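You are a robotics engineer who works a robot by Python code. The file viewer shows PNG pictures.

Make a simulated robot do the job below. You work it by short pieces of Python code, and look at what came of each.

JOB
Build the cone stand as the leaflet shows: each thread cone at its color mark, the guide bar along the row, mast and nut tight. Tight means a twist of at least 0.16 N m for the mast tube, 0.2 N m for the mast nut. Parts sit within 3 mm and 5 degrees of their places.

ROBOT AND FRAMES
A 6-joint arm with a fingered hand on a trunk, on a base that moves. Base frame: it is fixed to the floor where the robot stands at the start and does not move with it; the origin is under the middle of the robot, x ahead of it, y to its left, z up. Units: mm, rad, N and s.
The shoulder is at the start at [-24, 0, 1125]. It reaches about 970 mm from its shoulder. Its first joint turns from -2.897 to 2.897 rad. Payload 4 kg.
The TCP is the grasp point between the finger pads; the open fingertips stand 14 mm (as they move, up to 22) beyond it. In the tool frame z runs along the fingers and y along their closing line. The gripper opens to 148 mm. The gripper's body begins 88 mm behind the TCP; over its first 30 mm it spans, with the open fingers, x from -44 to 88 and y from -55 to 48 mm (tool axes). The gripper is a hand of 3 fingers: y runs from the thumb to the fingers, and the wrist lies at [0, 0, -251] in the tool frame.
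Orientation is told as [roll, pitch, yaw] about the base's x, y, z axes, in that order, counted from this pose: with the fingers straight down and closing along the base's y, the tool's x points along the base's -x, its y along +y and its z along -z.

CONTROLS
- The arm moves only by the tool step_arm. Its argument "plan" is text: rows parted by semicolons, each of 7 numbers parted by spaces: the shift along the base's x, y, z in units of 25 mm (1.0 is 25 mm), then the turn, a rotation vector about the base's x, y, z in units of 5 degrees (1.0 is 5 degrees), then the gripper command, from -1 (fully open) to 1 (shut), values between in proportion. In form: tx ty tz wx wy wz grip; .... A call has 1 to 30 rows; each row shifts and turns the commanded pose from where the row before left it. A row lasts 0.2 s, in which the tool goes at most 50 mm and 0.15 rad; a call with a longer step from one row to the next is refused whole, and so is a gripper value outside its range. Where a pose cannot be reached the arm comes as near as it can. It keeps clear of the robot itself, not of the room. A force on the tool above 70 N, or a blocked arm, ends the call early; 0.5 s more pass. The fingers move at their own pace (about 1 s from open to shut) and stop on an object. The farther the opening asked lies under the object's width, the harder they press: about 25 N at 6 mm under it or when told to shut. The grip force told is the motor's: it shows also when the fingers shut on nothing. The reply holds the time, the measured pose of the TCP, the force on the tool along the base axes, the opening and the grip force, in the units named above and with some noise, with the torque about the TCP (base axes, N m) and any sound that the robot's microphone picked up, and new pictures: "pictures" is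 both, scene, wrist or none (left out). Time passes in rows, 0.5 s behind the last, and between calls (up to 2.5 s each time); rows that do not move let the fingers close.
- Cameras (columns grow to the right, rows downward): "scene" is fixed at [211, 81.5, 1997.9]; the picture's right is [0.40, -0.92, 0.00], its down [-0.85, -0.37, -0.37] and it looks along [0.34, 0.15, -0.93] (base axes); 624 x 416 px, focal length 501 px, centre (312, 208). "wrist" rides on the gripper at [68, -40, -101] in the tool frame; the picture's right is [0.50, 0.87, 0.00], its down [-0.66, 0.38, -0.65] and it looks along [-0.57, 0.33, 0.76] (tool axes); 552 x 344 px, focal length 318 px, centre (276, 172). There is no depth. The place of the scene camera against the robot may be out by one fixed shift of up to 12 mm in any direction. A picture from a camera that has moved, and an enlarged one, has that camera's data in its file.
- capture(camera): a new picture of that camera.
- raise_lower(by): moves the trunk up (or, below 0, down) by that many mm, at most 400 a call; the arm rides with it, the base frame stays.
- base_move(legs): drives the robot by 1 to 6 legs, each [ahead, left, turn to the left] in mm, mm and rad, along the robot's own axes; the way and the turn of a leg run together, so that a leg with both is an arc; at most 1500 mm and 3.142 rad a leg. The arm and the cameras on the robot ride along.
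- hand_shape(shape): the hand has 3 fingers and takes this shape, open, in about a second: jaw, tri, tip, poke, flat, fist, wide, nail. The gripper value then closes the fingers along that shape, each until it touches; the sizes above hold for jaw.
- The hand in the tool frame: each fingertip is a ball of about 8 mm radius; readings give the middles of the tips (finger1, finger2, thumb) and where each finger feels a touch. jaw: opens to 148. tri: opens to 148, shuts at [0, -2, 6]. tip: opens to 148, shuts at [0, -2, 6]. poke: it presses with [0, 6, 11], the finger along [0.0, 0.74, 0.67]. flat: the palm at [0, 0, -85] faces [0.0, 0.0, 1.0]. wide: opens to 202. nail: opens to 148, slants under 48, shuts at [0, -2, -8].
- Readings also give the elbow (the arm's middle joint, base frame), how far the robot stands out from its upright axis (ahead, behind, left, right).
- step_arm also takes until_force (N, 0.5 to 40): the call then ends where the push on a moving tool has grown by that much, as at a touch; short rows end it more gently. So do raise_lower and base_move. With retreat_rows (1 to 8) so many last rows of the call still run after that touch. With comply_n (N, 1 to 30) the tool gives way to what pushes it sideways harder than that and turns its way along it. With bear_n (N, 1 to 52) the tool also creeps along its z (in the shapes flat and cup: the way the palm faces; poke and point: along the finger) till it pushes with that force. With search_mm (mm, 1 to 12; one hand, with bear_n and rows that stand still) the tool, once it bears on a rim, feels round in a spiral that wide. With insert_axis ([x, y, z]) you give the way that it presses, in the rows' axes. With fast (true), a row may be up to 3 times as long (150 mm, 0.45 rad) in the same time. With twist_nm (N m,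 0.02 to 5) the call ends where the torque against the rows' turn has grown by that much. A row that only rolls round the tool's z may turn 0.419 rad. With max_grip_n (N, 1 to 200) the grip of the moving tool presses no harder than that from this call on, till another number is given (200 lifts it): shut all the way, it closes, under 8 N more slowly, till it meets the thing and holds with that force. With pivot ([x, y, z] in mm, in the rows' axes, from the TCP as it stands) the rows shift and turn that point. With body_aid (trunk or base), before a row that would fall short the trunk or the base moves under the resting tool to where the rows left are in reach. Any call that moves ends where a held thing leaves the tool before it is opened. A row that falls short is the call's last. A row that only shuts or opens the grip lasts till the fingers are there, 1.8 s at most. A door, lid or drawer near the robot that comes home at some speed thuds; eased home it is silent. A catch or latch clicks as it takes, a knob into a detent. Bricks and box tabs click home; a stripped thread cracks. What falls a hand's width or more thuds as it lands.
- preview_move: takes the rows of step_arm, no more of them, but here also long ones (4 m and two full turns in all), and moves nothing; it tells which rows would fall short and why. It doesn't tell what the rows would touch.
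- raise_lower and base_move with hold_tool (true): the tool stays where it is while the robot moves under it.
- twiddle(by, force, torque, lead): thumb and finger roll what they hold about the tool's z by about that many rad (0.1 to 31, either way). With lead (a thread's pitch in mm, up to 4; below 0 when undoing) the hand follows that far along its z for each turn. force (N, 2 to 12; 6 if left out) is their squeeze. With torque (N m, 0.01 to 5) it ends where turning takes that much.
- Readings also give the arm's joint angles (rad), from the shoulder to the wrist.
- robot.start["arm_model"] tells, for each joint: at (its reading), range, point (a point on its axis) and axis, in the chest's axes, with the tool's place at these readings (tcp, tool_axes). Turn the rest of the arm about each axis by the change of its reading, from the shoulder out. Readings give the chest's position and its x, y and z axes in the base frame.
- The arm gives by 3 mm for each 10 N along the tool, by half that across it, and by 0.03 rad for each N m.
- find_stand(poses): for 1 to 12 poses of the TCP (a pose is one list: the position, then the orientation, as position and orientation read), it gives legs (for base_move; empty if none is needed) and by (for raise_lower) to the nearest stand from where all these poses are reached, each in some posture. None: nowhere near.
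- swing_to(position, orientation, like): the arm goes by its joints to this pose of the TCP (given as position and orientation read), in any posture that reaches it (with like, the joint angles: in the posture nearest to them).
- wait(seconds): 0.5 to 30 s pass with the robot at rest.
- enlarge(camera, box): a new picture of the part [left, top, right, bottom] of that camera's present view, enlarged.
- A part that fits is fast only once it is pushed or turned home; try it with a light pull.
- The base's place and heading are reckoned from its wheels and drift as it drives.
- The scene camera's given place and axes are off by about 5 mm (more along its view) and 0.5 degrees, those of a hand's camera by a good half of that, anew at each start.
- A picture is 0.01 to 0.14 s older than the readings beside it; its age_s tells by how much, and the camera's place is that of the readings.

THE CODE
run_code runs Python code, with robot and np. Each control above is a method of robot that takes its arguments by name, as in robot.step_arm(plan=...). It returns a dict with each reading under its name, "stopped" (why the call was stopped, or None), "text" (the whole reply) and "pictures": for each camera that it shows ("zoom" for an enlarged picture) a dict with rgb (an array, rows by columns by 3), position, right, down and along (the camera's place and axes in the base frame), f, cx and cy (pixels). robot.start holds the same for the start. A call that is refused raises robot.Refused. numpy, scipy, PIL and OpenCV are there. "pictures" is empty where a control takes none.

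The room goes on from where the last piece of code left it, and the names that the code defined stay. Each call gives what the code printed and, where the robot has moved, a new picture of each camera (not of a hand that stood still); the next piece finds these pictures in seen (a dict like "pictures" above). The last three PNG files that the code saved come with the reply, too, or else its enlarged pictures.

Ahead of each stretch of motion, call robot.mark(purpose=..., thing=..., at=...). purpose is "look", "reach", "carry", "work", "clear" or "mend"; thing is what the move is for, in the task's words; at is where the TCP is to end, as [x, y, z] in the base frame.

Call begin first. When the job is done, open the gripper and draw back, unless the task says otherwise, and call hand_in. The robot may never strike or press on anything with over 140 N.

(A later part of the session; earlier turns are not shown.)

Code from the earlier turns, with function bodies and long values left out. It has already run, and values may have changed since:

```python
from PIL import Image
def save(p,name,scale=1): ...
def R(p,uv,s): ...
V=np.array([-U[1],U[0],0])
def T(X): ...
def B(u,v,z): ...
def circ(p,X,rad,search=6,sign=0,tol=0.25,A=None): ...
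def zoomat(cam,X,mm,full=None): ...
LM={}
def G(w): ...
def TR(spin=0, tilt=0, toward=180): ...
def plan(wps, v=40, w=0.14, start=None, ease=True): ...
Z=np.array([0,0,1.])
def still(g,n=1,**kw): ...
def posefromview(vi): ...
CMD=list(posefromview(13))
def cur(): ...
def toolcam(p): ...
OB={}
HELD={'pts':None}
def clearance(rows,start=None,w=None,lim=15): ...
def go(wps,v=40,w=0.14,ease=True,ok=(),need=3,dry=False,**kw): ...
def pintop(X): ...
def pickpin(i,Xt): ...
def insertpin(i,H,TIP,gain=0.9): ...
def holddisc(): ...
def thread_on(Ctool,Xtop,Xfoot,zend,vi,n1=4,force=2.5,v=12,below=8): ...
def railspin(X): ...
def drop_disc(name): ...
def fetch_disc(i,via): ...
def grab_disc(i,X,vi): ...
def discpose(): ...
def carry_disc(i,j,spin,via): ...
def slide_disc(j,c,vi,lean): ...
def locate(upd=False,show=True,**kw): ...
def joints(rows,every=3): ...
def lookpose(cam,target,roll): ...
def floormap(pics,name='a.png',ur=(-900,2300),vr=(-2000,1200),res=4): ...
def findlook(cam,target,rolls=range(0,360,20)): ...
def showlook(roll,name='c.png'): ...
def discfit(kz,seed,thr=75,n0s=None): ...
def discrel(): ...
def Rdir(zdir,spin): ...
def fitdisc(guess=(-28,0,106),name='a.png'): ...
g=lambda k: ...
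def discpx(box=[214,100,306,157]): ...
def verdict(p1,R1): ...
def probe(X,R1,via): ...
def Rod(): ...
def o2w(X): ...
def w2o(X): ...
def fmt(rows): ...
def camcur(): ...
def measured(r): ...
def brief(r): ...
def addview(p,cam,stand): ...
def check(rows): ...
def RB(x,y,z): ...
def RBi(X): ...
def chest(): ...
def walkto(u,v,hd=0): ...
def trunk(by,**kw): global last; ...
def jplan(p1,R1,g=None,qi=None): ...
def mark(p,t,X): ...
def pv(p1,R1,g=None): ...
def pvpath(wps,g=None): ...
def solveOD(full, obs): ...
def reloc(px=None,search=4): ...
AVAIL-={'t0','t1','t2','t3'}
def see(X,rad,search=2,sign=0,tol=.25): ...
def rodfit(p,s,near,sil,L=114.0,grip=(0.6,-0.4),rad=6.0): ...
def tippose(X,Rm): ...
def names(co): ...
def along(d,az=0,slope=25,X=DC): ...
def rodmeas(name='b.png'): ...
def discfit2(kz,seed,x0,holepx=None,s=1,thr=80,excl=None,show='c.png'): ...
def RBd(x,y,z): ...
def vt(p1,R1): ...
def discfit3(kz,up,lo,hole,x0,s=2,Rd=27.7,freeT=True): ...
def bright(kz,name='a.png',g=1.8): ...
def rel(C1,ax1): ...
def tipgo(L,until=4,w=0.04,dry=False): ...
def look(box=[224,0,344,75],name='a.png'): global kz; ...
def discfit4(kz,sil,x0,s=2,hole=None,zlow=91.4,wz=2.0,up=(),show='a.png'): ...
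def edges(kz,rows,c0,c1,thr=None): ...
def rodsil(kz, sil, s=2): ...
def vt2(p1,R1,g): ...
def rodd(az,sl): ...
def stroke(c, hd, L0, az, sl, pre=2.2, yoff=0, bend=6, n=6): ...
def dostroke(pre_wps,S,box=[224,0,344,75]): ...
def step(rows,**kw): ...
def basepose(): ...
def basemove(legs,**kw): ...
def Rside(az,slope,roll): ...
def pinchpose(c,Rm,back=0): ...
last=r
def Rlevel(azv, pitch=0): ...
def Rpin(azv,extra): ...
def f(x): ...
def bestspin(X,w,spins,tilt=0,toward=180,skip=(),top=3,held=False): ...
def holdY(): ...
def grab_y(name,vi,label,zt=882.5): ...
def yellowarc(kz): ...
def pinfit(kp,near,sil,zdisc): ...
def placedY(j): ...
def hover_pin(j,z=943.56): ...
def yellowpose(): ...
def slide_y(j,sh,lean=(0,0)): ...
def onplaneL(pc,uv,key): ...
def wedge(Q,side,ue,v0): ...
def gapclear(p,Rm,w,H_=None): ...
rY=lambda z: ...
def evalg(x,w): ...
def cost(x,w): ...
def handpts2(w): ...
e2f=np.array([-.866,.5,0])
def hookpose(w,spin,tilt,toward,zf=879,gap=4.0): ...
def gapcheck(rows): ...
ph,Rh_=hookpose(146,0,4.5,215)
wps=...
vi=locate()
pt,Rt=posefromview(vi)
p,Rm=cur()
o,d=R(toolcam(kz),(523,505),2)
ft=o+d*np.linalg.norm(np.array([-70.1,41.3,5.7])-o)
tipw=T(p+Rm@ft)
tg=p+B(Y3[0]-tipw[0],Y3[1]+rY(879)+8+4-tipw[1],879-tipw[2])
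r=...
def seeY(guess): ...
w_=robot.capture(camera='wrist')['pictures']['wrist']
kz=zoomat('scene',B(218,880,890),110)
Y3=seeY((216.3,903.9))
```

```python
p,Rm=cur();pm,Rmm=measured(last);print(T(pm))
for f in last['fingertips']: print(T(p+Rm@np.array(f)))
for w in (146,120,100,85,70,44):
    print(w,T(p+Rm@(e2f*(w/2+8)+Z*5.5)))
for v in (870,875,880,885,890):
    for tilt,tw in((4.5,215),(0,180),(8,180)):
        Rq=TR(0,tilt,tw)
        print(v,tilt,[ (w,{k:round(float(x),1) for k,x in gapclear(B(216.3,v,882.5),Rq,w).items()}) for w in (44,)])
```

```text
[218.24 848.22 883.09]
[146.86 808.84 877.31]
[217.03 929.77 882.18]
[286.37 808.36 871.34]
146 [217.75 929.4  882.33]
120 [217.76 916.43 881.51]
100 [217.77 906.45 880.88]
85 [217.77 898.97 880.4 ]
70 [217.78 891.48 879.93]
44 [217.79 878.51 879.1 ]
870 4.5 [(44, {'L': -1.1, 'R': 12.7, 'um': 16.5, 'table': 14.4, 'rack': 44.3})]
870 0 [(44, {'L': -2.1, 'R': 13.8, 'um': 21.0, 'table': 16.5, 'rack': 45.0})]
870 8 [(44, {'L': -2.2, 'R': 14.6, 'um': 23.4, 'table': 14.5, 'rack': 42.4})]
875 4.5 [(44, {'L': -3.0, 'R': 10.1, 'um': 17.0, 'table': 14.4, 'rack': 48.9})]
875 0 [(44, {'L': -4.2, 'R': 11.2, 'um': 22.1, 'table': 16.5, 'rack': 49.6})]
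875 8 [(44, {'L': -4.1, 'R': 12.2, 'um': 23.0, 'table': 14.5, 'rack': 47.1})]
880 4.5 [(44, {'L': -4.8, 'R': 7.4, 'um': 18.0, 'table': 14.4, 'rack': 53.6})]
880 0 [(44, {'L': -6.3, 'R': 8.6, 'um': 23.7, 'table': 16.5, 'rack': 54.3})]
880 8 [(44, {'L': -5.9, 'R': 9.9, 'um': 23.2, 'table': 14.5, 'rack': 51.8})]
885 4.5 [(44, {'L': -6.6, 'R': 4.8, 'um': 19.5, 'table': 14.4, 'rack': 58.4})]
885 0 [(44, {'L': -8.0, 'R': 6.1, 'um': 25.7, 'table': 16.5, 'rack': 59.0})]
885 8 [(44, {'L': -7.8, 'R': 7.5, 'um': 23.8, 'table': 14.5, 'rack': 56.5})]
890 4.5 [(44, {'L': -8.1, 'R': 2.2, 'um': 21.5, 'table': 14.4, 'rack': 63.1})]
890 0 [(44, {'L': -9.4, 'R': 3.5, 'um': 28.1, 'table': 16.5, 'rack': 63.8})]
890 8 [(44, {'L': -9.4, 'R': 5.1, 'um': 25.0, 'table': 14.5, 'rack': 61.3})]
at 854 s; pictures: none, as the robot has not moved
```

```python
p,Rm=cur()
for v in (848,852,856,860):
    print(v,[ (w,{k:round(float(x),1) for k,x in gapclear(B(216.3,v,882.5),Rm,w).items() if k in 'LR'}) for w in (100,80,60,44)])
tg=p+B(-1.8,0.5,0)
rows=plan([(tg,None,G(143),1.0)],ease=False)+[[0,0,0,0,0,0,G(w)] for w in (139,135,131,127,123,119,115,111)]
gapcheck(rows)
mark('work','cone holder',tg)
r=step(rows,until_force=3);print(r['text'][:400])
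Y3=seeY((216.3,887));w_=robot.capture(camera='wrist')['pictures']['wrist'];save(w_,'a.png',2)
```

```text
848 [(100, {'L': 12.6, 'R': 12.7}), (80, {'L': 8.3, 'R': 14.8}), (60, {'L': 7.7, 'R': 19.9}), (44, {'L': 10.7, 'R': 23.9})]
852 [(100, {'L': 9.1, 'R': 9.6}), (80, {'L': 4.8, 'R': 12.7}), (60, {'L': 5.2, 'R': 18.1}), (44, {'L': 8.6, 'R': 22.0})]
856 [(100, {'L': 5.6, 'R': 6.6}), (80, {'L': 1.3, 'R': 11.0}), (60, {'L': 3.2, 'R': 16.4}), (44, {'L': 6.4, 'R': 20.1})]
860 [(100, {'L': 2.1, 'R': 4.0}), (80, {'L': -2.1, 'R': 9.4}), (60, {'L': 1.2, 'R': 14.7}), (44, {'L': 4.3, 'R': 18.0})]
{'L': (14.5, 9), 'R': (12.8, 9), 'um': (17.0, 0), 'table': (11.2, 0), 'rack': (2.2, 0)}
t 857.2 uvz [216.36 848.75 883.17] ori [ 4.01 -1.95  0.91] F [-0.33 -0.24  0.6 ] M [-0.001, 0.014, 0.03] w 110.1 ff 0.1 j7 -0.97  
   > mean force: [-0.01, 0.07, 0.1]
   > joints allow a turn about the tool's z of: [3.84, -1.92]
   cmd [216.24 848.72 882.69]
clock: 857.2
position: [780.1, 388.2, 882.2]
orientation: [0.07, -0.034, 0.189]
force: [-0.4, 0.1, 0.6]
mean force: [-0.01, 0.07, 0.1]
wrist_torque: [0.01, 0.01, 0.03]
grip_width: 110.1
finger_force: 0.1
shape: jaw
fingertips: [[54.9, 32.0, 5.8], [-55.3, 32.2, 6.0], [0.0, -64.7, 5.3]]
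joint angles: [1.084, 1.162, 0.0, 0.723, 0.161, 1.133, -0.97]
elbow: [545.8, 123.8, 1226.3]
joints allow a turn ab
holder [214.53 883.34 893.9 ] 4.5 0.01
at 857 s; pictures: scene, wrist, a.png
```

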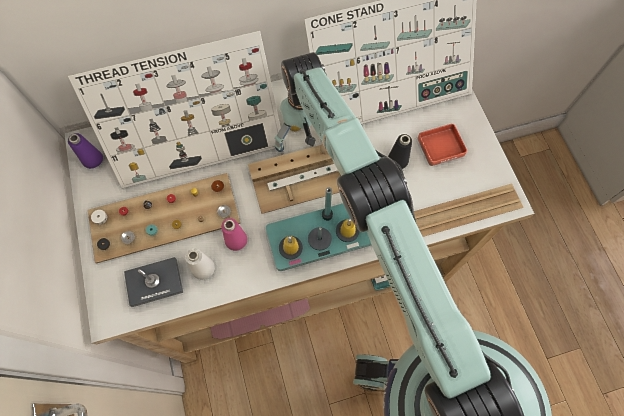

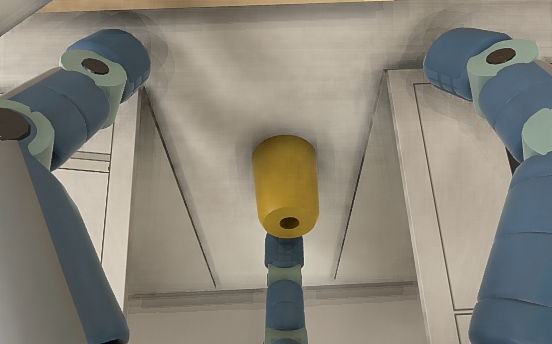

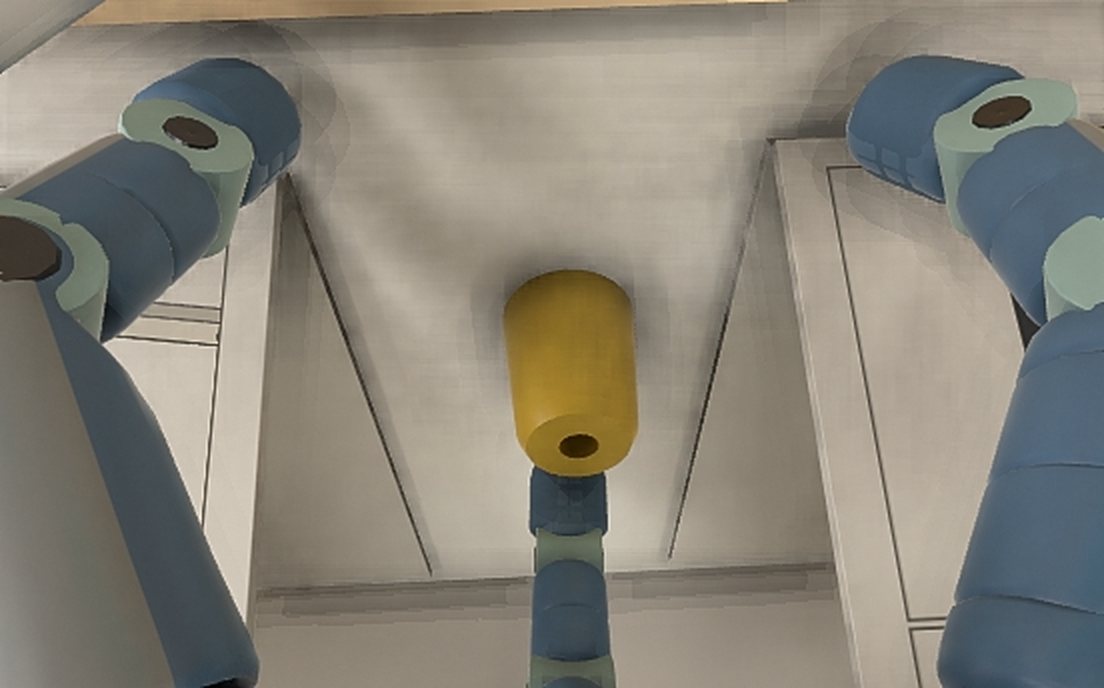

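```python
p,Rm=cur()
tg=p+B(-2.3,2.5,0)
rows=[list(B(-0.5,2.0,0)/25)+[0,0,0,G(111)],list(B(-1.8,0.5,0)/25)+[0,0,0,G(111)]]+[list(B(0,-0.3,0)/25)+[0,0,0,G(w)] for w in (106,102,98,94,90,86,82,78,74)]
gapcheck(rows)
mark('work','cone holder',p+B(-2.3,-0.2,0))
r=step(rows,until_force=3)
Y3=seeY((214.5,866));w_=robot.capture(camera='wrist')['pictures']['wrist'];save(w_,'a.png',2)
```

```text
{'L': (6.5, 10), 'R': (11.2, 1), 'um': (19.1, 0), 'table': (12.4, 1), 'rack': (11.5, 0)}
t 860.6 uvz [212.57 848.86 883.74] ori [ 4.01 -1.95  0.91] F [ 0.31 -0.26 -0.2 ] M [-0.013, -0.015, -0.01] w 73.4 ff 0.1 j7 -0.963  
   > joints allow a turn about the tool's z of: [3.84, -1.92]
   cmd [213.94 848.52 882.69]
holder [215.66 867.73 893.9 ] 4.5 0.011
at 861 s; pictures: scene, wrist, a.png
```

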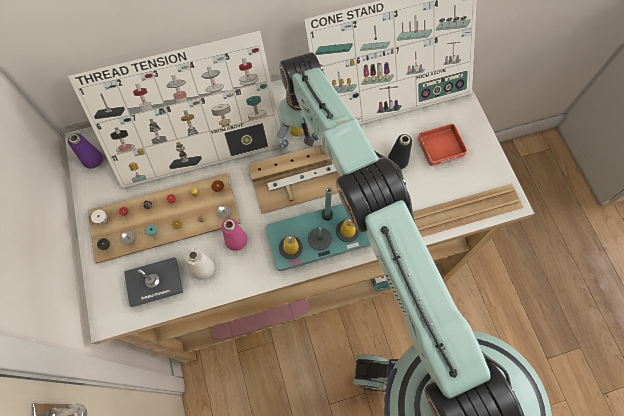

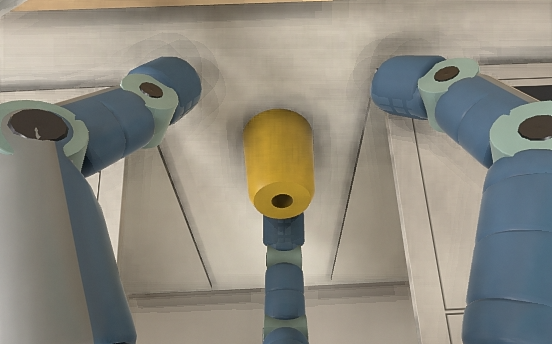

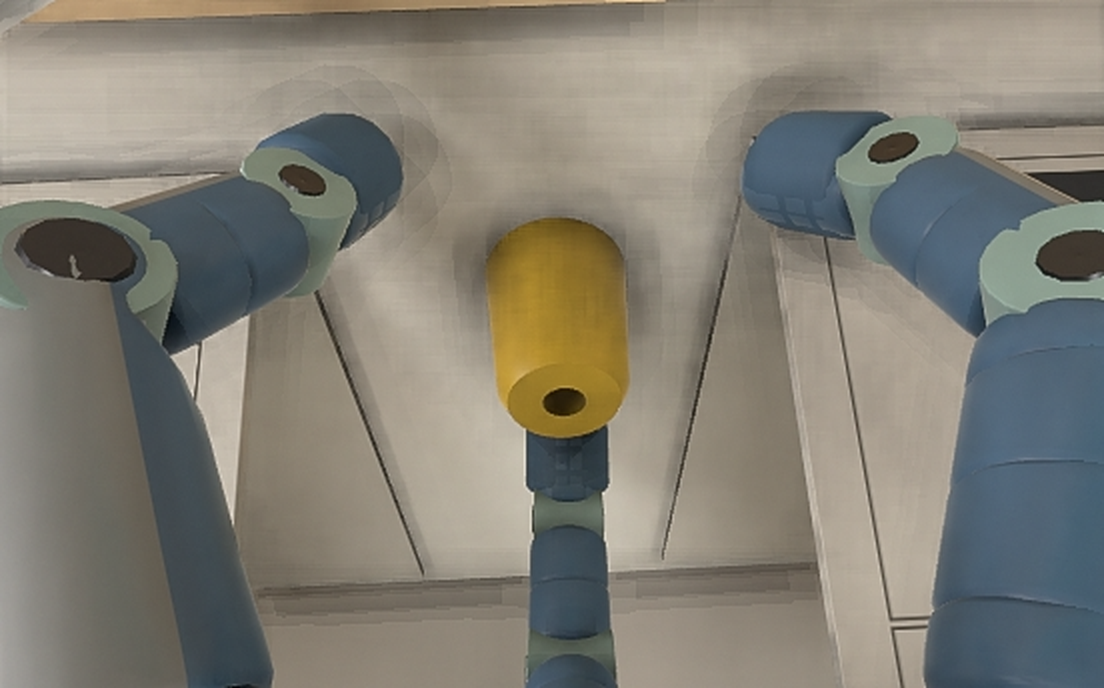

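```python
p,Rm=cur()
rows=[list(B(0.7,0.4,0)/25)+[0,0,0,G(w)] for w in (69,65,61,57)]+[list(B(0.1,2.0,0)/25)+[0,0,0,G(w)] for w in (53,49,45,41)]
gapcheck(rows);print(check(rows))
mark('reach','cone holder',p+B(3.2,9.6,0))
r=step(rows,until_force=3)
Y3=seeY((216.5,858));w_=robot.capture(camera='wrist')['pictures']['wrist'];save(w_,'a.png',2)
```

```text
{'L': (5.8, 1), 'R': (18.5, 0), 'um': (16.9, 7), 'table': (13.8, 0), 'rack': (19.9, 0)}
every row is in reach
t 863.2 uvz [217.72 858.57 883.37] ori [ 4.01 -1.95  0.91] F [-0.32  0.4  -0.5 ] M [-0.014, -0.001, -0.01] w 39.4 ff 0.1 j7 -0.963  
   > touch: [[12.7, 8.7, 5.3], [-14.2, 9.9, 4.4], -]
   > joints allow a turn about the tool's z of: [3.84, -1.92]
   cmd [217.14 858.12 882.69]
holder [215.53 859.05 893.9 ] 4.52 0.009
at 863 s; pictures: scene, wrist, a.png
```

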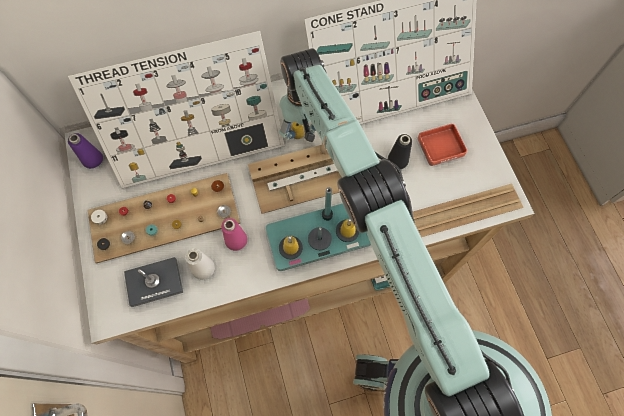

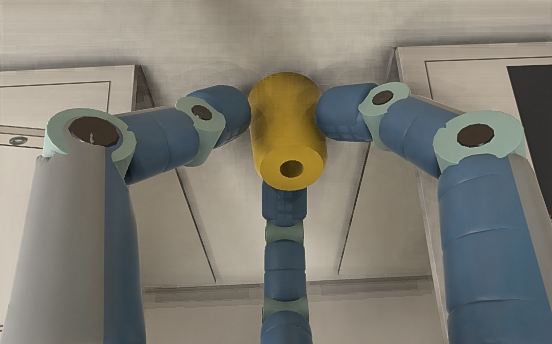

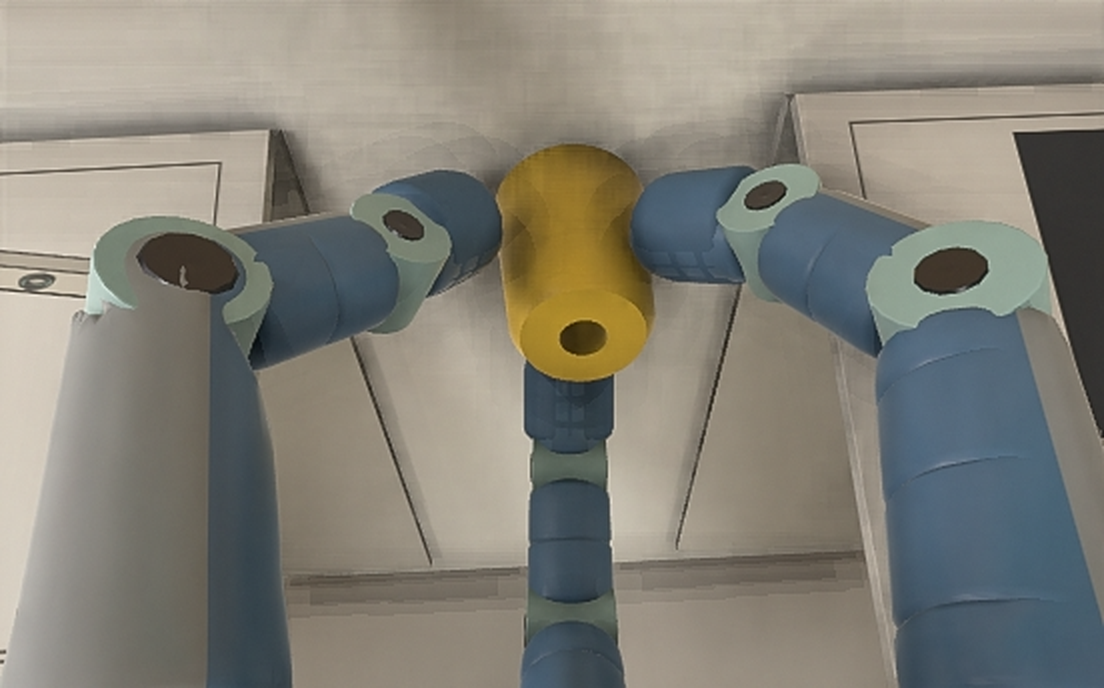

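```python
p,Rm=cur();tg=B(215.9,858.9,882.5)
for tl in (0,1.5,3,4.5):
    rows=plan([(tg,TR(0,tl,215),G(41))],ease=False,w=0.04)
    print(tl,check(rows));gapcheck(rows)
```

```text
0 every row is in reach
{'L': (4.5, 1), 'R': (19.2, 0), 'um': (17.6, 0), 'table': (15.2, 0), 'rack': (34.4, 0)}
1.5 every row is in reach
{'L': (4.7, 1), 'R': (19.2, 0), 'um': (17.4, 0), 'table': (15.0, 0), 'rack': (34.4, 0)}
3 every row is in reach
{'L': (4.9, 0), 'R': (19.3, 0), 'um': (17.7, 0), 'table': (15.0, 0), 'rack': (34.6, 0)}
4.5 every row is in reach
{'L': (5.1, 0), 'R': (19.2, 0), 'um': (17.4, 0), 'table': (14.5, 0), 'rack': (34.5, 0)}
at 863 s; pictures: scene, wrist
```

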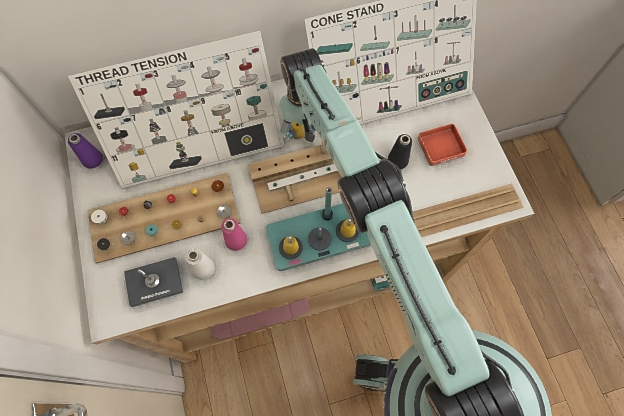

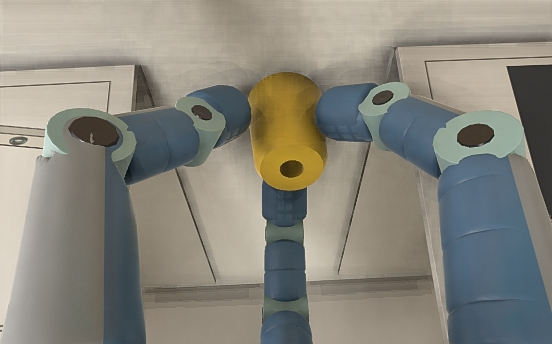

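```python
rows=plan([(tg,TR(0),G(41))],ease=False,w=0.03)
mark('reach','cone holder',tg)
r=step(rows,until_force=3)
if not r['stopped']:
    r=still(1,max_grip_n=12);holdY();print(r['fingertips'],r['joint_angles'] if 'joint_angles' in r else r.keys())
w_=robot.capture(camera='wrist')['pictures']['wrist'];save(w_,'b.png',1)
cb,axy=yellowpose();print(cb,axy)
```

```text
t 865.0 uvz [217.37 859.09 883.45] ori [ 0.74 -0.4   0.96] F [ 0.33 -0.54  0.2 ] M [-0.006, -0.008, -0.01] w 39.3 ff 0.0 j7 -0.918  
   > joints allow a turn about the tool's z of: [3.84, -2.094]
   cmd [215.9 858.9 882.5]
t 866.6 uvz [215.66 858.93 883.22] ori [ 0.74 -0.4   0.96] F [ 0.06 -0.7   0.1 ] M [0.005, 0.022, -0.02] w 25.3 ff 11.8 j7 -0.916  
   > mean force: [0.11, -0.04, 0.15]
   > touch: [[12.3, 9.1, 5.7], [-13.6, 7.6, 5.5], [-0.4, -14.4, 6.3]]
   > joints allow a turn about the tool's z of: [3.84, -2.094]
   cmd [215.9 858.9 882.5]
[[17.3, 10.3, 6.5], [-17.6, 10.3, 6.3], [0.2, -19.8, 4.6]] dict_keys(['stopped', 'text', 'clock', 'position', 'orientation', 'force', 'mean force', 'wrist_torque', 'grip_width', 'finger_force', 'shape', 'fingertips', 'touch', 'joint angles', 'elbow', "joints allow a turn about the tool's z of", 'trunk travel left (down, up)', 'robot x, y, heading', 'stands out', 'chest position', 'chest axes', 'pictures'])
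top [ -1.36   1.17 -10.73] r 4.5 bottom [-0.83  0.8  31.27] 15 0.03
[-0.83  0.8  31.27] [ 0.01 -0.01  1.  ]
at 867 s; pictures: scene, wrist, b.png, a.png
```

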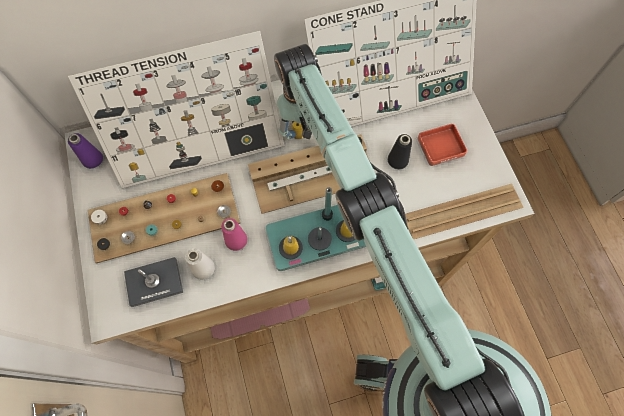

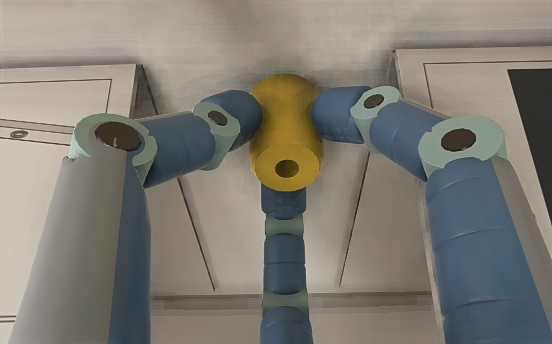

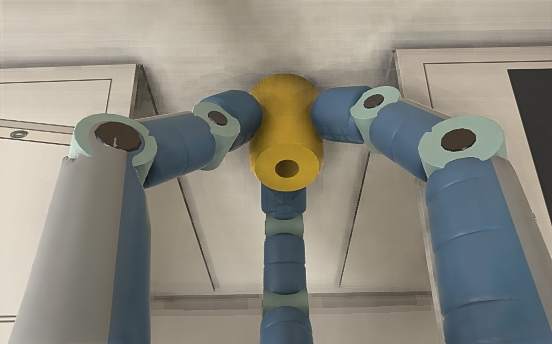

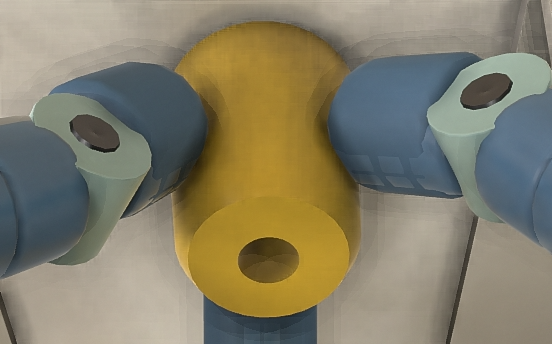

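```python
print(T(LM['t1']))
tg=LM['t1']+Z*85
wps=[(B(215.5,853,898),None,1,14),(B(200,815,965),None,1,35),(B(176,720,1040),TR(1),1),(B(176,610,1056),TR(2),1),(tg,TR(2),1,22)]
rows=go(wps,dry=True);gapcheck([r_[:6]+[G(26)] for r_ in rows]);print(check(rows))
```

```text
[189.28 559.56 943.54]
13 rows; near: {'umc': (-0.5, 3), 'um': (-0.1, 3), 'table': (2.5, 0), 'leafL': (3.2, 0), 'leafR': (14.9, 0)}
{'L': (7.8, 0), 'R': (23.6, 0), 'um': (6.5, 3), 'table': (19.0, 0), 'rack': (38.4, 0)}
every row is in reach
at 867 s; pictures: scene, wrist
```

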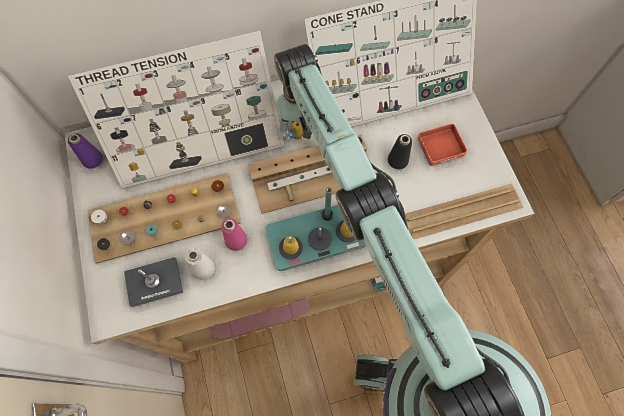

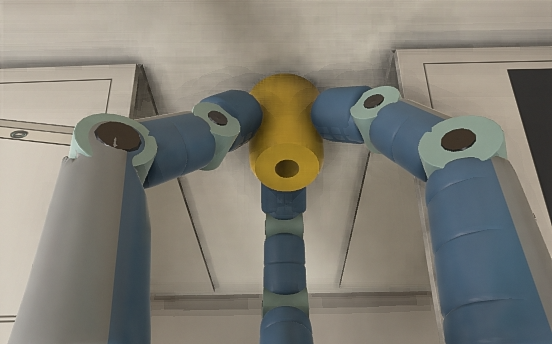

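```python
wps=[(B(214.5,853,898),None,1,14),(B(186,836,960),None,1,32),(B(166,765,1025),TR(1),1),(B(172,620,1056),TR(2),1),(tg,TR(2),1,22)]
rows=go(wps,dry=True);gapcheck([r_[:6]+[G(26)] for r_ in rows]);print(check(rows))
c=clearance(rows)
if min(v[0] for k,v in c.items() if k not in('table','leafL'))>8:
    mark('carry','cone holder',np.r_[LM['t1'][:2],905.8])
    r=go(wps,ok=('table','leafL'))
    Xp=hover_pin(1);cb,axy=yellowpose();p,Rm=cur();sh=Xp-(p+Rm@cb);print(T(sh),T(Rm@axy))
```

```text
14 rows; near: {'table': (2.5, 0), 'leafL': (3.3, 0)}
{'L': (7.9, 0), 'R': (23.9, 0), 'um': (20.9, 0), 'table': (19.0, 0), 'rack': (38.1, 0)}
every row is in reach
Traceback (most recent call last):
  File "code239", line 4, in <module>
    if min(v[0] for k,v in c.items() if k not in('table','leafL'))>8:
       ~~~^^^^^^^^^^^^^^^^^^^^^^^^^^^^^^^^^^^^^^^^^^^^^^^^^^^^^^^^
ValueError: min() iterable argument is empty
at 867 s; pictures: scene, wrist
```

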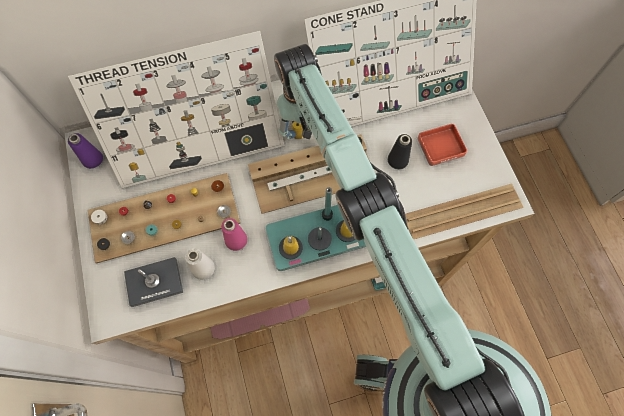

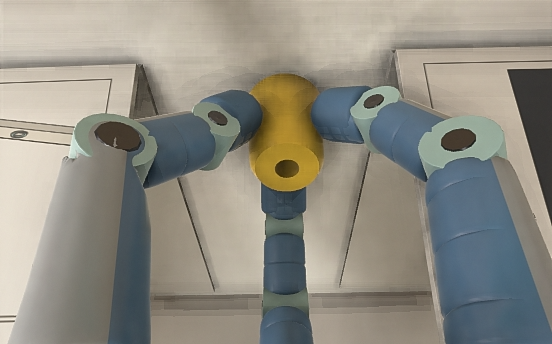

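```python
mark('carry','cone holder',np.r_[LM['t1'][:2],905.8])
r=go(wps,ok=('table','leafL'))
Xp=hover_pin(1);cb,axy=yellowpose();p,Rm=cur();sh=Xp-(p+Rm@cb);print(T(sh),T(Rm@axy))
```

```text
14 rows; near: {'table': (2.5, 0), 'leafL': (3.3, 0)}
t 870.0 uvz [ 189.66  559.26 1030.13] ori [ 1.03 -0.63  2.91] F [-0.49  0.67  0.7 ] M [-0.018, 0.041, -0.02] w 24.8 ff 11.9 j7 -0.904  
   > touch: [[11.8, 8.9, 6.7], [-14.1, 9.3, 6.4], [1.1, -14.3, 5.8]]
   > joints allow a turn about the tool's z of: [3.84, -2.094]
   cmd [ 189.28  559.56 1028.54]
pin tip [190.47 557.69 943.56] 2.23 0.047
top [ -1.52   1.63 -10.67] r 4.5 bottom [-1.08  1.11 31.33] 22 0.03
[  1.66  -3.34 -53.65] [ 0.01 -0.02 -1.  ]
at 870 s; pictures: scene, wrist, p.png, a.png
```

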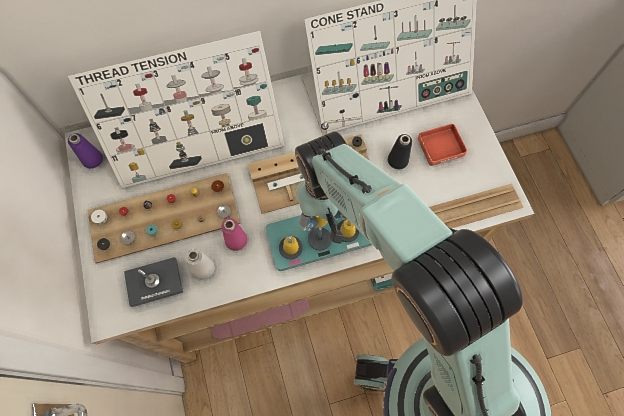

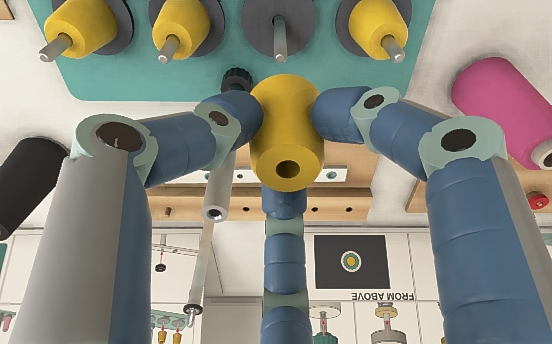

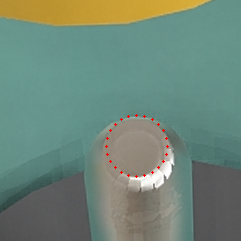

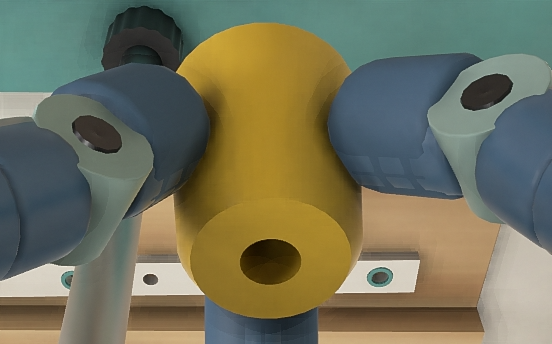

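```python
r=slide_y(1,T(sh)[:2],lean=(0.5,0.2))
print(r['stopped'])
w_=robot.capture(camera='wrist')['pictures']['wrist'];save(w_,'a.png',1)
```

```text
27 rows; near: {'pin1': (-3.3, 26), 'disc1': (-1.7, 26), 'plate': (3.3, 26), 'mast': (9.0, 21), 'Y2': (13.1, 26)}
t 876.3 uvz [191.28 555.32 907.29] ori [ 1.03 -0.63  2.91] F [0.63 0.13 3.1 ] M [-0.01, 0.035, -0.02] w 24.3 ff 12.2 j7 -0.962  
   > touch: [[11.8, 10.8, 5.9], [-13.1, 9.8, 5.6], [-0.6, -13.9, 5.6]]
   > joints allow a turn about the tool's z of: [3.84, -1.92]
   cmd [190.44 556.02 905.8 ]
None
at 876 s; pictures: scene, wrist, a.png
```

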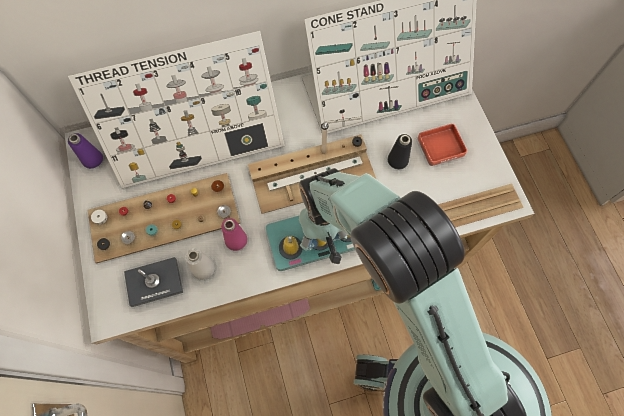

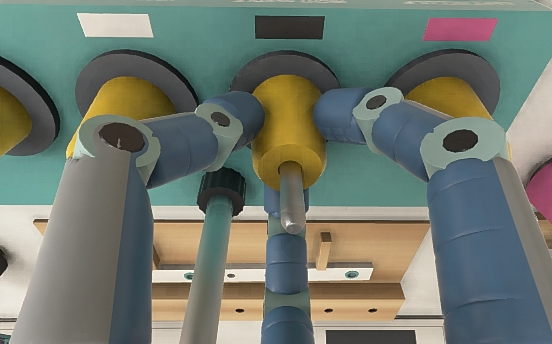

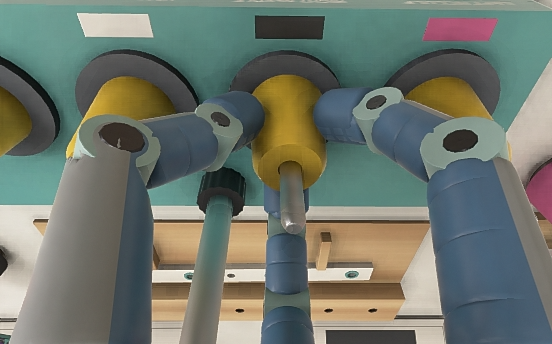

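```python
placedY(1)
p,Rm=cur();print(T(LM['black']) if 'black' in LM else [k for k in LM])
mark('clear','cone holder',p+Z*64)
r=still(G(40))
Xb=B(440.9,712.9,963.8)
wps=[(p+Z*20,None,G(40),14),(p+Z*64,None,G(42),30),(B(205,552,1035),None,G(48)),(B(300,590,1052),TR(0),G(58)),(B(415,690,1035),None,G(62)),(Xb+Z*42,None,G(62),25)]
rows=go(wps,dry=True);print(check(rows))
```

```text
[440.92 712.91 963.78]
t 877.4 uvz [191.16 555.77 906.56] ori [ 1.03 -0.63  2.97] F [ 0.07  0.86 -0.6 ] M [0.021, 0.009, -0.01] w 39.3 ff 0.1 j7 -0.962  
   > mean force: [0.08, -0.24, 1.09]
   > joints allow a turn about the tool's z of: [3.84, -1.92]
   cmd [190.44 556.02 905.8 ]
14 rows; near: {'Y1': (0.1, 0), 'mast': (9.1, 1), 'pin1': (11.7, 0), 'Y2': (12.2, 0)}
every row is in reach
at 877 s; pictures: scene, wrist
```

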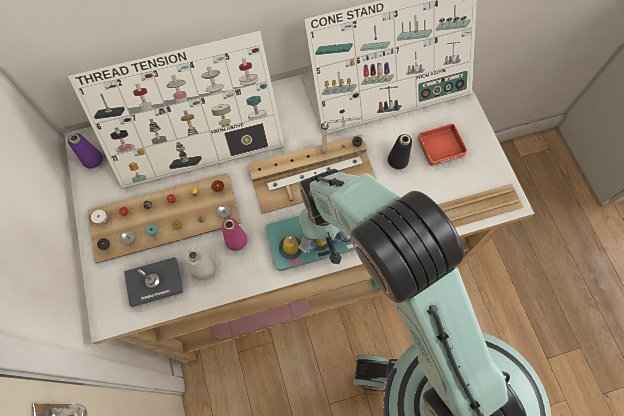

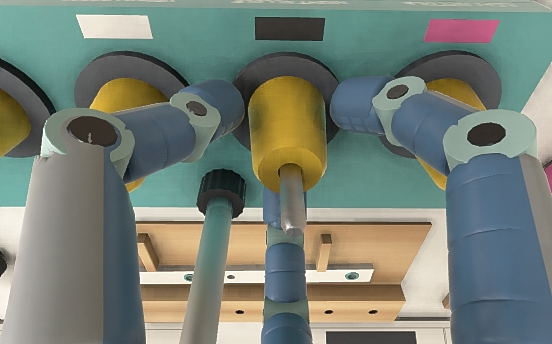

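```python
mark('reach','black thread cone',B(440.9,712.9,936))
r=go(wps,ok=('Y1',))
Xc,rad,e,dbg=see(Xb,11,14,0,tol=.2);print(T(Xc),rad,e);Image.fromarray(dbg).save('p.png')
kz=zoomat('scene',B(225,570,910),110);save(kz,'a.png',1.5)
```

```text
14 rows; near: {'Y1': (0.1, 0), 'mast': (9.1, 1), 'pin1': (11.7, 0), 'Y2': (12.2, 0)}
t 880.7 uvz [ 441.89  713.3  1005.62] ori [ 0.74 -0.69  0.91] F [-0.07 -0.86  0.5 ] M [-0.017, 0.027, -0.01] w 60.4 ff 0.1 j7 -1.361  
   > joints allow a turn about the tool's z of: [4.363, -1.571]
   cmd [ 440.9  712.9 1005.8]
[439.94 712.83 963.8 ] 11.056483071416926 0.023894469831636782
at 881 s; pictures: scene, wrist, p.png, a.png
```

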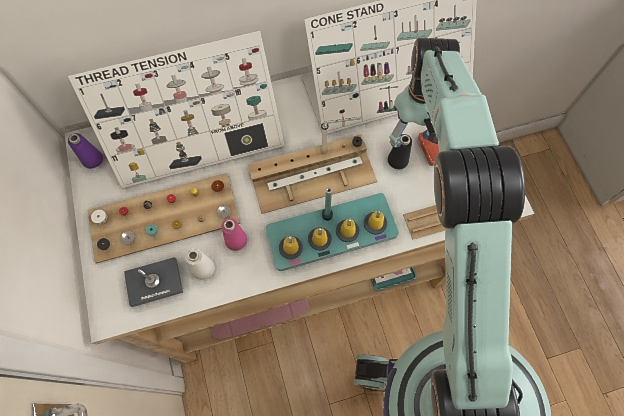

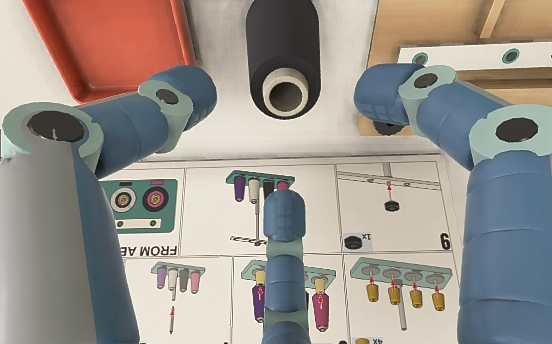

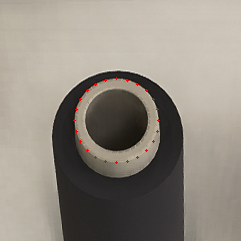

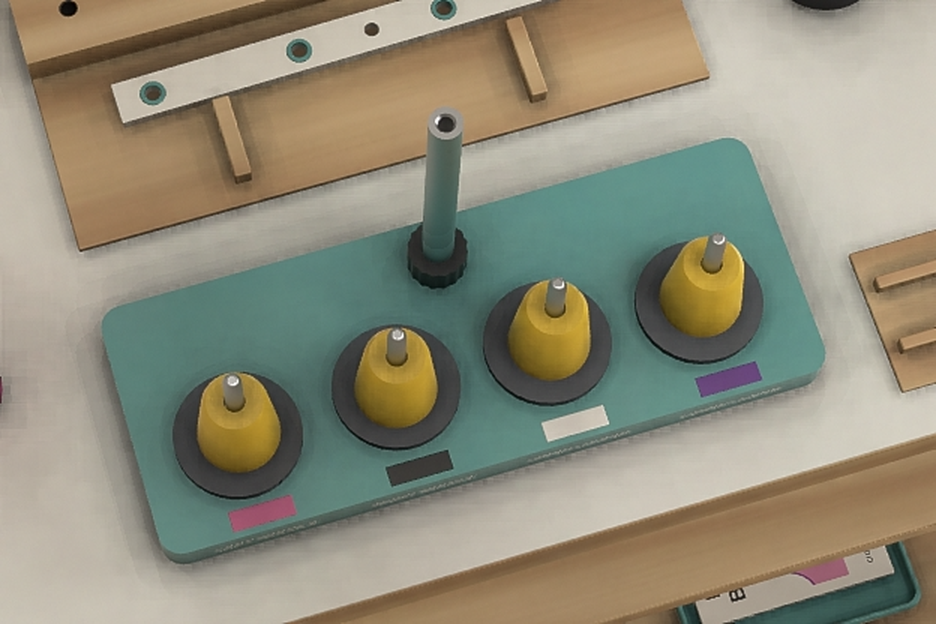

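```python
ZC=934.0
def holdC(w=36):
    tt=np.linspace(0,2*np.pi,16,endpoint=False);zb=ZC-852
    HELD['w']=w;HELD['pts']=np.array([[(rr-2)*np.cos(a),(rr-2)*np.sin(a),z,2] for z,rr in [(zb-2-k,27-k*9/104) for k in (0,12,24,36,48,60,72,84,100)] for a in tt])
def grab_c(name,Xc):
    tg=np.r_[Xc[:2],ZC];OB.pop(name,None);OB.pop(name+'_t',None);AVAIL.discard(name)
    r=go([(tg+Z*42,None,G(60),20),(tg,None,G(54),14)],until_force=3,need=1,ease=False)
    if r['stopped']: raise RuntimeError('touched')
    r=still(1,max_grip_n=14);holdC();print(r['fingertips'])
    if not 30<r['grip_width']<44: raise RuntimeError('grip')
print(OB['black'],OB['black_t'])
mark('reach','black thread cone',np.r_[Xc[:2],ZC])
grab_c('black',Xc)
w_=robot.capture(camera='wrist')['pictures']['wrist'];save(w_,'a.png',2)
```

```text
('c', array([440.92, 712.91]), 852, 956, 27, 18) ('c', array([440.92, 712.91]), 956, 964, 11.2, 11.2)
5 rows; near: {}
t 884.0 uvz [441.1  712.82 934.54] ori [ 0.69 -0.8   0.91] F [-0.91 -0.15 -0.1 ] M [-0.015, 0.013, -0.01] w 54.5 ff 0.2 j7 -1.375  
   > joints allow a turn about the tool's z of: [4.363, -1.571]
   cmd [439.94 712.83 934.  ]
t 885.4 uvz [441.08 712.63 934.38] ori [ 0.69 -0.8   0.91] F [-0.97 -0.23  0.3 ] M [0.021, 0.009, 0.01] w 37.3 ff 13.8 j7 -1.375  
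   > mean force: [-0.02, 0.19, 0.25]
   > touch: [[17.0, 10.6, 6.5], [-19.0, 9.0, 5.2], [1.1, -19.4, 5.8]]
   > joints allow a turn about the tool's z of: [4.363, -1.571]
   cmd [439.94 712.83 934.  ]
[[21.9, 13.4, 5.1], [-23.4, 13.5, 6.5], [0.1, -24.9, 4.9]]
at 885 s; pictures: scene, wrist, a.png
```

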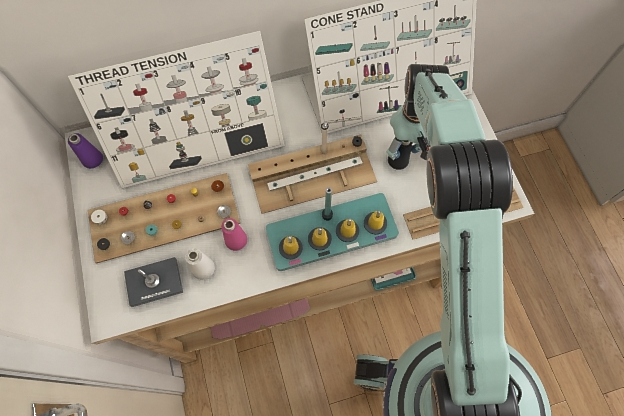

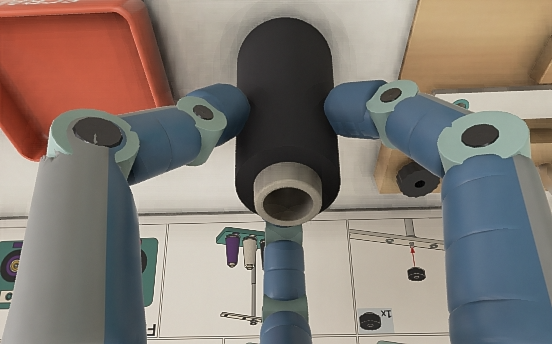

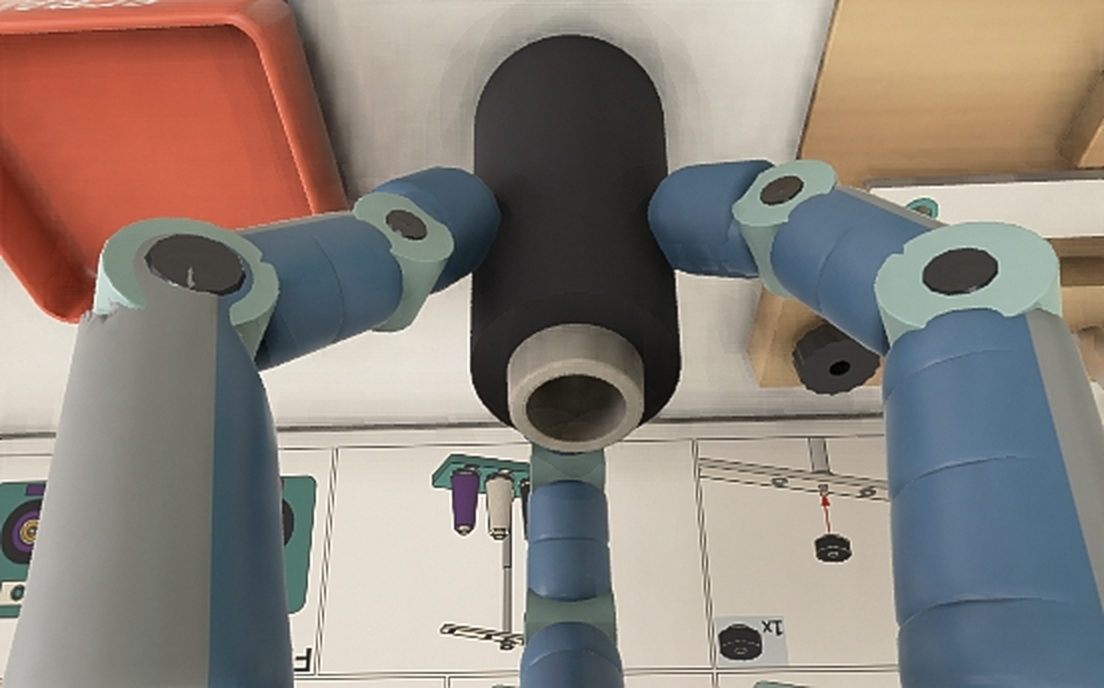

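```python
w0=w_
p,Rm=cur();H1=B(189.8,557.5,0)
wps=[(p+Z*14,None,1,12),(B(425,690,1015),None,1,35),(B(345,585,1048),None,1),(B(255,553,1046),None,1),(H1+Z*1036,None,1,22)]
mark('carry','black thread cone',H1+Z*960)
r=go(wps,ok=('table',),need=8)
w_=robot.capture(camera='wrist')['pictures']['wrist'];save(w_,'a.png',2)
kz=zoomat('scene',B(190,560,940),90);save(kz,'b.png',1.5)
```

```text
14 rows; near: {'table': (1.9, 0), 'pin1': (14.6, 12)}
t 888.7 uvz [ 189.75  557.17 1036.84] ori [ 0.92 -0.63  0.91] F [ 0.18  0.37 -0.5 ] M [0.009, -0.021, 0.0] w 36.9 ff 14.1 j7 -0.866  
   > touch: [[16.6, 10.5, 6.3], [-19.6, 9.4, 5.8], [1.0, -20.1, 5.4]]
   > joints allow a turn about the tool's z of: [3.84, -2.094]
   cmd [ 189.8  557.5 1036. ]
at 889 s; pictures: scene, wrist, a.png, b.png
```

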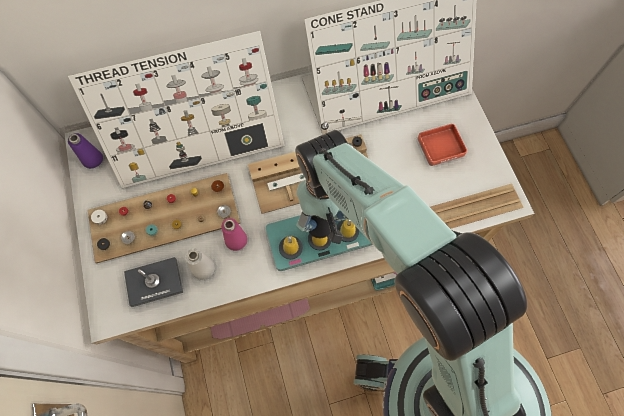

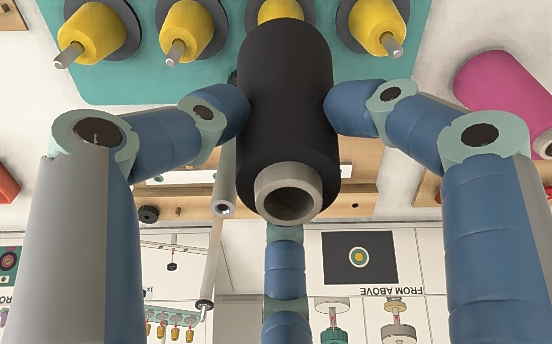

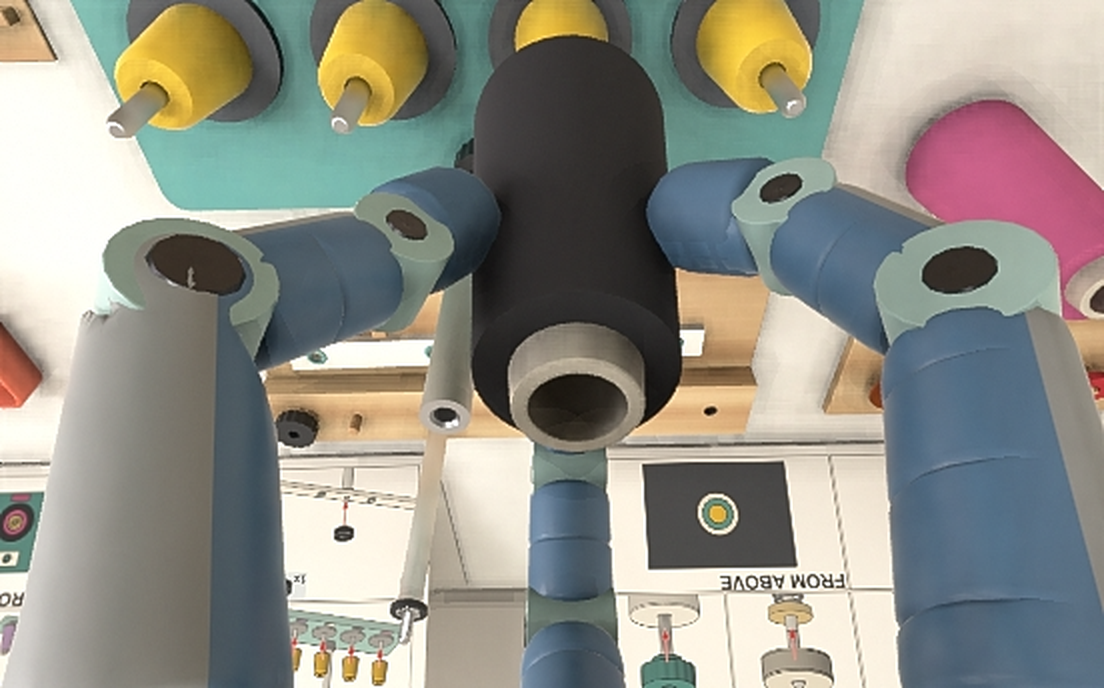

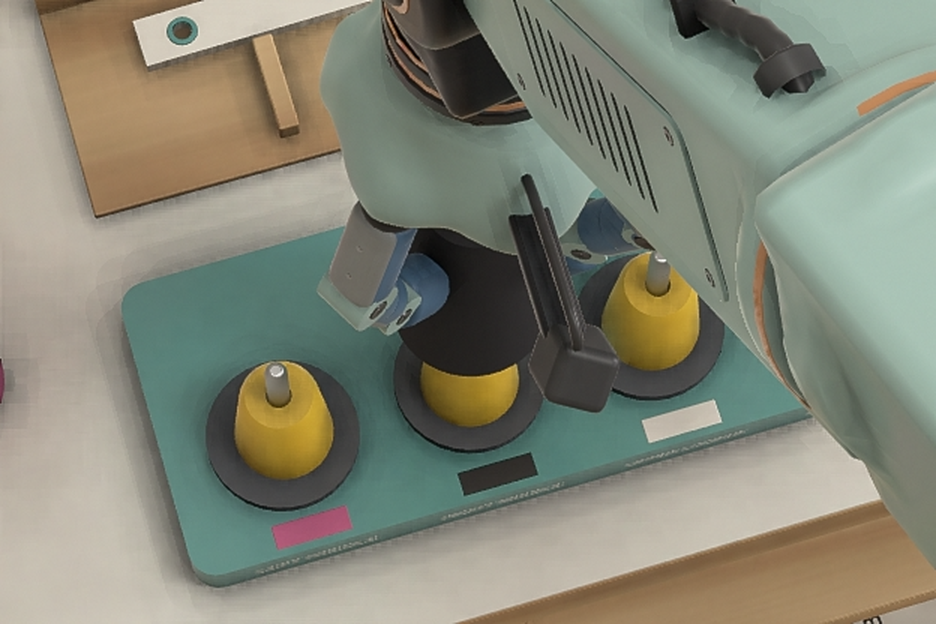

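```python
def conepose(show=True):
    A=(np.array([1.,0,0]),np.array([0,1.,0]))
    zp=robot.enlarge(camera='wrist',box=[205,140,370,243])['pictures']['zoom'];tc=toolcam(zp)
    c1,r1,e1,dbg=circ(tc,np.array([0,0,-29.8]),8.05,4,0,tol=.15,A=A)
    kz=robot.enlarge(camera='wrist',box=[200,0,370,106])['pictures']['zoom'];tk=toolcam(kz)
    c2,r2,e2,db2=circ(tk,np.array([0,0,82.]),27,4,0,tol=.02,A=A)
    print('top',c1,round(r1,2),round(e1,3),'bottom',c2,round(r2,2),round(e2,3))
    if show: Image.fromarray(np.hstack([dbg,db2])).save('p.png')
    return c1,c2
c1,c2=conepose()
for j in (0,2,3):
    Xq,rad,e,dbg=see(np.r_[LM[f't{j}'][:2],943.56],2.49,4,0,tol=.2);print(j,T(Xq),T(Xq-LM[f't{j}']),round(rad,2),round(e,3))
Xq,rad,e,dbg=see(np.r_[LM['stud'][:2],1022],7,4,0,tol=.2);print('tube',T(Xq),rad,e)
```

```text
top [ -0.49   0.74 -29.8 ] 8.12 0.043 bottom [-0.8   1.73 82.  ] 27.74 0.113
0 [119.36 555.56 943.56] [ 1.99 -2.92 -0.  ] 2.52 0.032
2 [260.   559.91 943.56] [ 0.45 -1.4   0.06] 2.15 0.036
3 [330.07 561.49 943.56] [ 1.02 -0.63 -0.01] 2.53 0.021
tube [ 222.51  608.15 1022.  ] 6.806831146040632 0.03730530167351776
at 889 s; pictures: p.png
```

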